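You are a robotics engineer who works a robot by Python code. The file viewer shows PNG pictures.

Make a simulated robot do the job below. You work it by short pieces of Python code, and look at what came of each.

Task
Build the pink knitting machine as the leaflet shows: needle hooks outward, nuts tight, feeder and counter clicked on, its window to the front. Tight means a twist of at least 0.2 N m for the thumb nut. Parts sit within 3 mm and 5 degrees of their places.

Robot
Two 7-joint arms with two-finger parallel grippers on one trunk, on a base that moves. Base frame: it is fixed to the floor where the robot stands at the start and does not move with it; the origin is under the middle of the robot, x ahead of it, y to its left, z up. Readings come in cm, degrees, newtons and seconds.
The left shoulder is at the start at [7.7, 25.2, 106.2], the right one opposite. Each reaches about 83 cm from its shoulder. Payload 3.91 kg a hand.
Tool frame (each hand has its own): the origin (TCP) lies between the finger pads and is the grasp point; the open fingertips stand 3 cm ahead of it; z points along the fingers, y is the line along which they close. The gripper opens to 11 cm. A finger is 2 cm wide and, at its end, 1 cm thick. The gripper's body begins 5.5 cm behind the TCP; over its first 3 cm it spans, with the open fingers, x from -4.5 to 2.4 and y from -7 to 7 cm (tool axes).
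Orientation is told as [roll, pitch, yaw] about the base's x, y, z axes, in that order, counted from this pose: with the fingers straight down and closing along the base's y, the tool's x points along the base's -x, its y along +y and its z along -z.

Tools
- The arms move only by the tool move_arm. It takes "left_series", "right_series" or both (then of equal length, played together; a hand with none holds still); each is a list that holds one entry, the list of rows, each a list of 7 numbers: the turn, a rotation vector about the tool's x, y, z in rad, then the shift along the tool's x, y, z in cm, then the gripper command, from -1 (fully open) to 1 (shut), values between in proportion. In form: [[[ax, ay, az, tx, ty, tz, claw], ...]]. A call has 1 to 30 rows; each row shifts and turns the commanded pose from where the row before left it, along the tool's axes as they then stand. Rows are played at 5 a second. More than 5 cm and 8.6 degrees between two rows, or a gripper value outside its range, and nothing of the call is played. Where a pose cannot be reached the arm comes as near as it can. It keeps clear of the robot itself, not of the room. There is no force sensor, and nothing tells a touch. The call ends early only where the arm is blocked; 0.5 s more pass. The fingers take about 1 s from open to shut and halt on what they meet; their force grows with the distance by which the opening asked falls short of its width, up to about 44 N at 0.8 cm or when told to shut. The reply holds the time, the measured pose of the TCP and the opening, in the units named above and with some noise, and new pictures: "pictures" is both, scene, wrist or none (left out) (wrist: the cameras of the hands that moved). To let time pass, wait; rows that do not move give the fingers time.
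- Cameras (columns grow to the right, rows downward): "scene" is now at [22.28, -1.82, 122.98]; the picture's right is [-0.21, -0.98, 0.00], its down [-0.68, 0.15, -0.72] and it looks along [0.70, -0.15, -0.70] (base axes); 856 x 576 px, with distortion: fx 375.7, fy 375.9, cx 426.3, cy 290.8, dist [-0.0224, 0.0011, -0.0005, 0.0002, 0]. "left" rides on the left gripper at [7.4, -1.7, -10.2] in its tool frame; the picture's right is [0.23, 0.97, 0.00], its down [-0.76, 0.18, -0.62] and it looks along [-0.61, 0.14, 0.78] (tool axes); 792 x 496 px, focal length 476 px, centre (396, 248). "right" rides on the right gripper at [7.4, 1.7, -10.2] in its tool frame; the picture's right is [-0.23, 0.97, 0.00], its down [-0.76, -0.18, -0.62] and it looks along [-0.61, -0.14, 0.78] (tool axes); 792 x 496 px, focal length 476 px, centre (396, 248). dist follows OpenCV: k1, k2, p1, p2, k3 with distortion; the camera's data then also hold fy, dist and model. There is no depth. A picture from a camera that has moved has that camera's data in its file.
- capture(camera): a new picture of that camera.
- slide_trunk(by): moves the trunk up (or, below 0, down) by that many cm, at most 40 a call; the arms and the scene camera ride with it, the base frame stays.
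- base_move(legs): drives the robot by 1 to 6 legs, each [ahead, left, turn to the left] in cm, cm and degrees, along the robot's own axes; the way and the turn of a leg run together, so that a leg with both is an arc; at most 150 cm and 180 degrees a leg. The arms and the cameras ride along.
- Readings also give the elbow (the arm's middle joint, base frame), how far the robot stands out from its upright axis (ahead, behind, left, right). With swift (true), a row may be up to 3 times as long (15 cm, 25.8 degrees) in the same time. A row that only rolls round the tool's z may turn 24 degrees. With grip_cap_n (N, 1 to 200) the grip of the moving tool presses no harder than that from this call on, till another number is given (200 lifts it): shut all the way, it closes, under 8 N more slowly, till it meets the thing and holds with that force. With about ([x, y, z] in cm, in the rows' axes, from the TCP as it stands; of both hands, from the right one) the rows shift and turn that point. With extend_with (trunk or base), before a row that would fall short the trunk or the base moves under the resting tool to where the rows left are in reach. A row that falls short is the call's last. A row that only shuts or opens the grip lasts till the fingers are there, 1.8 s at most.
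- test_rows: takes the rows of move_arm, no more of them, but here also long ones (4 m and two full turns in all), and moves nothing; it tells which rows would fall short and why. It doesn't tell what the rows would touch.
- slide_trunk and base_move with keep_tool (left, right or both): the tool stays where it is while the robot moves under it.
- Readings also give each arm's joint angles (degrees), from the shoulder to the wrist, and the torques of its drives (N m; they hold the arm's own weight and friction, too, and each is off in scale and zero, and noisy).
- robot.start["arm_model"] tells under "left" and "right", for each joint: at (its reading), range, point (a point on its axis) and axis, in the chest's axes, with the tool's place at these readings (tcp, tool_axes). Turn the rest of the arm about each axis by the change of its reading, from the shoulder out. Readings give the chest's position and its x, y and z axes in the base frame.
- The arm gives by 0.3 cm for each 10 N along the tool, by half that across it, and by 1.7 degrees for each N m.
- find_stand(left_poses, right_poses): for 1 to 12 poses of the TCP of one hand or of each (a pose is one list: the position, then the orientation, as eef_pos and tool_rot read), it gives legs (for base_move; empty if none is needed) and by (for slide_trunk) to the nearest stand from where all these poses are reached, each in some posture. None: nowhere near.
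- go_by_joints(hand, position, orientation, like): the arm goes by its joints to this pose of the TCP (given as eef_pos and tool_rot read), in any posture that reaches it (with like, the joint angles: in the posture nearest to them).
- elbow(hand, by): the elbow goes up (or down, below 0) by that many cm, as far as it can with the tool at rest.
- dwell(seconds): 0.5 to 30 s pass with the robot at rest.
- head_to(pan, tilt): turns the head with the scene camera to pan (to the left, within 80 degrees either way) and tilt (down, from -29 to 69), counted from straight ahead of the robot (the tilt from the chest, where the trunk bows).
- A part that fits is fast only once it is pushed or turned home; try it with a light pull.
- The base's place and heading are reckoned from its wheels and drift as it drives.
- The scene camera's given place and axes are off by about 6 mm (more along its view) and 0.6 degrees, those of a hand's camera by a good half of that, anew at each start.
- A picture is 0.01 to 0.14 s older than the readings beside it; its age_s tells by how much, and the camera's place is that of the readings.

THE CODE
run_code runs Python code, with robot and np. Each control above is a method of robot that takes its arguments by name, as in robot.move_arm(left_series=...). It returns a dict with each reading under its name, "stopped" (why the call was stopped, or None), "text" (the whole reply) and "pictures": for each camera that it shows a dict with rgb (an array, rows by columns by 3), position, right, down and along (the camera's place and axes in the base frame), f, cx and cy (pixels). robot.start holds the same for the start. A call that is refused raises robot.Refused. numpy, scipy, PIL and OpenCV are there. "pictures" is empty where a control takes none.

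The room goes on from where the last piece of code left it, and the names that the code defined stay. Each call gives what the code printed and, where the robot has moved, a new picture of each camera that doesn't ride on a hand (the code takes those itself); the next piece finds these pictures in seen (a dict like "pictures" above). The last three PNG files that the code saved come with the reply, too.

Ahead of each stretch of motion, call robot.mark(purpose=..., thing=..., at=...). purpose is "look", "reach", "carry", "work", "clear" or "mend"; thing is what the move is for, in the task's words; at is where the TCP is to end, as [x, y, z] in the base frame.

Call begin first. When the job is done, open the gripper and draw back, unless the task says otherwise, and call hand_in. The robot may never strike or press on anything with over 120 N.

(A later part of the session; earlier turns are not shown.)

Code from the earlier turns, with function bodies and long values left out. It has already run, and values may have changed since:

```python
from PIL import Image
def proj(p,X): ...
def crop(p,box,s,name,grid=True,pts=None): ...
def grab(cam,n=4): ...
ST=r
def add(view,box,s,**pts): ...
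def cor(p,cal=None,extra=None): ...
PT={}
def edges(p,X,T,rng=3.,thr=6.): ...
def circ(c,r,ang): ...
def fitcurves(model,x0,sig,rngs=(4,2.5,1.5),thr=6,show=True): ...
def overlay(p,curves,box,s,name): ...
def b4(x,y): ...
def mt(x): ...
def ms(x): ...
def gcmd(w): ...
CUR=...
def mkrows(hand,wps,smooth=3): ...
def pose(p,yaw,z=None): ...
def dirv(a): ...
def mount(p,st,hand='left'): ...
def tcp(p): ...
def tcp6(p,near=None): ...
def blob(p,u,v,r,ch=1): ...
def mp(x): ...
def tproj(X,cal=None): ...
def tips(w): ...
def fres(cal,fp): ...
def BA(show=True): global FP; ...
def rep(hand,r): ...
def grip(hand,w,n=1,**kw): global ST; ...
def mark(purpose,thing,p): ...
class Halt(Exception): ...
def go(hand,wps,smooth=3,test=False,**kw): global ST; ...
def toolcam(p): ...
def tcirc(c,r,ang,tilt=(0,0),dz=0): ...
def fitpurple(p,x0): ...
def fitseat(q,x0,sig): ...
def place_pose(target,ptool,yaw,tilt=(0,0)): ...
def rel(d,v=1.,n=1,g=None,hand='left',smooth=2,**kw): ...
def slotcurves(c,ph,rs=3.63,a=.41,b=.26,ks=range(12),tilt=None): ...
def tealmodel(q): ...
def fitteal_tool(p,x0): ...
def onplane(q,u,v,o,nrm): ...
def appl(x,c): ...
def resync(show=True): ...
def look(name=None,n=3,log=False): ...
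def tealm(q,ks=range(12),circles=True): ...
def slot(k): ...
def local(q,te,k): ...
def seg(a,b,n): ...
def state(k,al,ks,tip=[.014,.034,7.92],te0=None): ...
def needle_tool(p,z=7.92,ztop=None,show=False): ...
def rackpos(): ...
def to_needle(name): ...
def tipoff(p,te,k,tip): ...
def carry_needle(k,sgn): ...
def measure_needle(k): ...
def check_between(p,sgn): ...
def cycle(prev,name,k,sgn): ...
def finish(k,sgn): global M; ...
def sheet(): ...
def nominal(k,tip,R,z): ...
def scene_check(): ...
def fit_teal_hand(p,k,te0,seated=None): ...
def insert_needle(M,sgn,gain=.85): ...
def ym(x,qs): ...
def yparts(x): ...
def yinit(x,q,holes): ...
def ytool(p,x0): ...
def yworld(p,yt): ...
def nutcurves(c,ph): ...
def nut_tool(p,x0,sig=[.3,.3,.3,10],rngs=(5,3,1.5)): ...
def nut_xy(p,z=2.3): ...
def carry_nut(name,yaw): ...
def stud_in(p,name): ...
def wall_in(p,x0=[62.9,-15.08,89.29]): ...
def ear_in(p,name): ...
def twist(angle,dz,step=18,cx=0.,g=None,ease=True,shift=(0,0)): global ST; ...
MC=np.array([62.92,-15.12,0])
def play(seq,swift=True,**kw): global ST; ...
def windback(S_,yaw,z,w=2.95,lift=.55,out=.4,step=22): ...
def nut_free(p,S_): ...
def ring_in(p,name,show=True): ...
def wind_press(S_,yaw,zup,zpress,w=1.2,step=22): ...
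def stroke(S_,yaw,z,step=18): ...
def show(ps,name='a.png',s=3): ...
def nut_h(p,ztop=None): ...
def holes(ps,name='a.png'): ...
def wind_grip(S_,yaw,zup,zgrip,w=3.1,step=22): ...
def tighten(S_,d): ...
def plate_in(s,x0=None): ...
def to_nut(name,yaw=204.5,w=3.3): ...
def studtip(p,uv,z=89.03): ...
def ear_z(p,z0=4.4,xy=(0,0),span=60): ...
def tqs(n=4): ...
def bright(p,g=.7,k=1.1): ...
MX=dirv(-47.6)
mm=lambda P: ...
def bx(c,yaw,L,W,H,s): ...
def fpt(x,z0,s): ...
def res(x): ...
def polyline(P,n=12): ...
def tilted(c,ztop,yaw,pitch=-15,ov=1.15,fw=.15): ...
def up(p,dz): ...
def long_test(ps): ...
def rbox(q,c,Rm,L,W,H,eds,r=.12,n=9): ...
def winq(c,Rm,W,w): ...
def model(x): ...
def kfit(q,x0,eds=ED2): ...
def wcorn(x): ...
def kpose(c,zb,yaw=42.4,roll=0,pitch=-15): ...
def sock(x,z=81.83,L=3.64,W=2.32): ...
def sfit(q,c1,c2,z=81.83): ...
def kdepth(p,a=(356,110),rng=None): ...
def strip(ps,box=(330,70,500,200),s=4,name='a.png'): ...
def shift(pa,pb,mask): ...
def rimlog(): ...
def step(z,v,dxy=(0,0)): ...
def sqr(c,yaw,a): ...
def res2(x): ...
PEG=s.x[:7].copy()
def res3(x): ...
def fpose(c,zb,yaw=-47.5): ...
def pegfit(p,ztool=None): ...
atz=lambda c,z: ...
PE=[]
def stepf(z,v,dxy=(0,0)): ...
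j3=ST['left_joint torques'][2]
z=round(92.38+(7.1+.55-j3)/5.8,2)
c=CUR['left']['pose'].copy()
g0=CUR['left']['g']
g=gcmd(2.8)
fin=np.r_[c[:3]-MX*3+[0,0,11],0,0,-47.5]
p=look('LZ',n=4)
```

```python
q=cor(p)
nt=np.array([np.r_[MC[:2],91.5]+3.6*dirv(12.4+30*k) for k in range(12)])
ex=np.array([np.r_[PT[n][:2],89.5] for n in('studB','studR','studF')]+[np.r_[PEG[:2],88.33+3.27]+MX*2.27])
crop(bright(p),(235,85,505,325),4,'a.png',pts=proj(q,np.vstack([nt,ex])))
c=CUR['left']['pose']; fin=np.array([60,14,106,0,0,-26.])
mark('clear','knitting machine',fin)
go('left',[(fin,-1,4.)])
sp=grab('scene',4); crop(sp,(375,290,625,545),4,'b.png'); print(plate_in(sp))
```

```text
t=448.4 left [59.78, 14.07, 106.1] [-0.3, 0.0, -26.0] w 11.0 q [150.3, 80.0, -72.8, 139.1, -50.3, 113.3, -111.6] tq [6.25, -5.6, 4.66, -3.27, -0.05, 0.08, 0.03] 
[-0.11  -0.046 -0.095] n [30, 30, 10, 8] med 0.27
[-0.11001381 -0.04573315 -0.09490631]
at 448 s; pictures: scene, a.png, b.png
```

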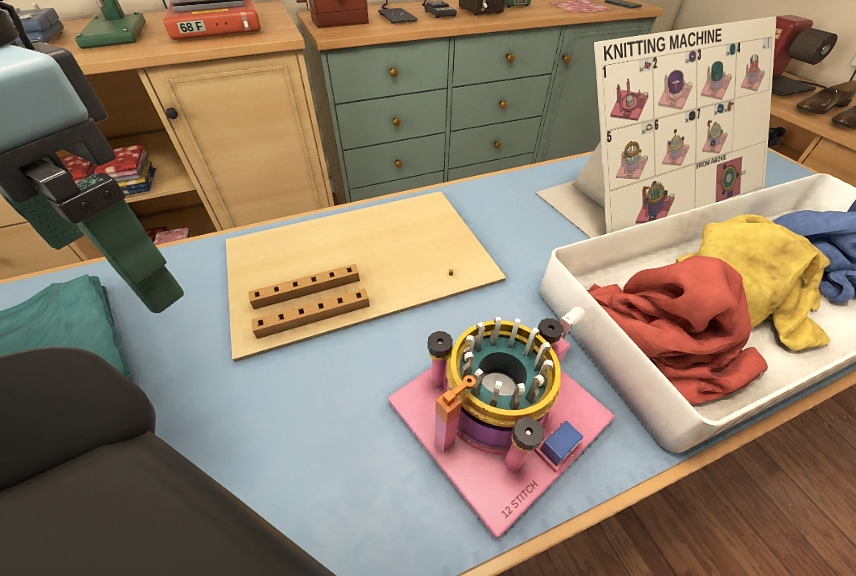

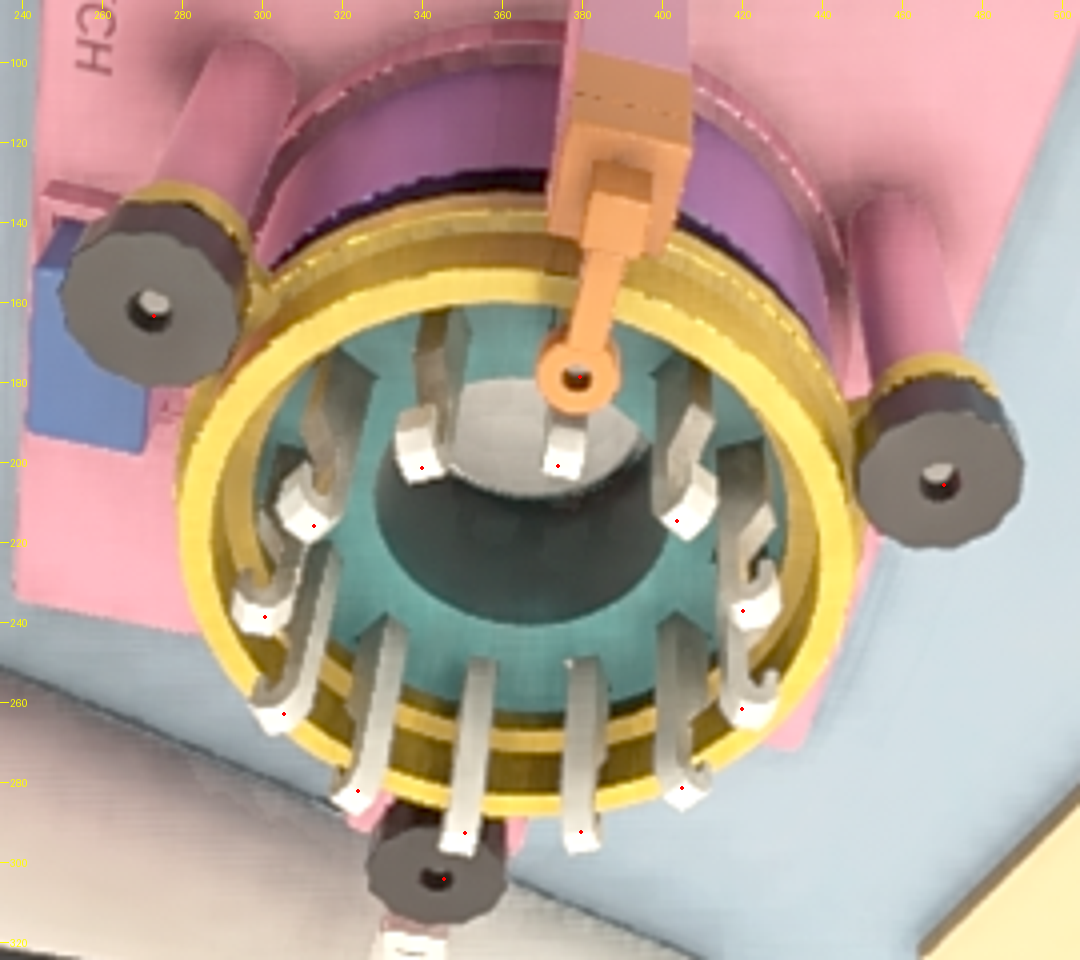

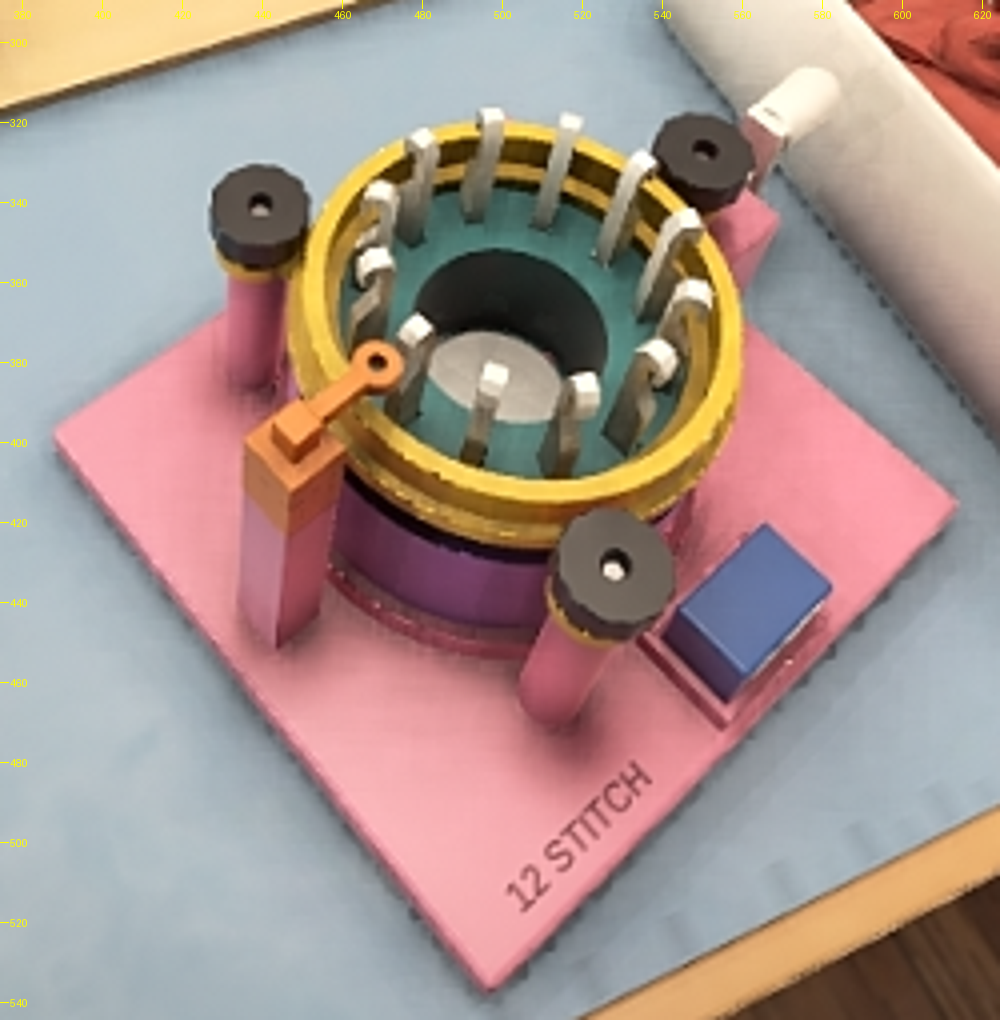

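Request:
hand_in()

```text
Handed in.
```

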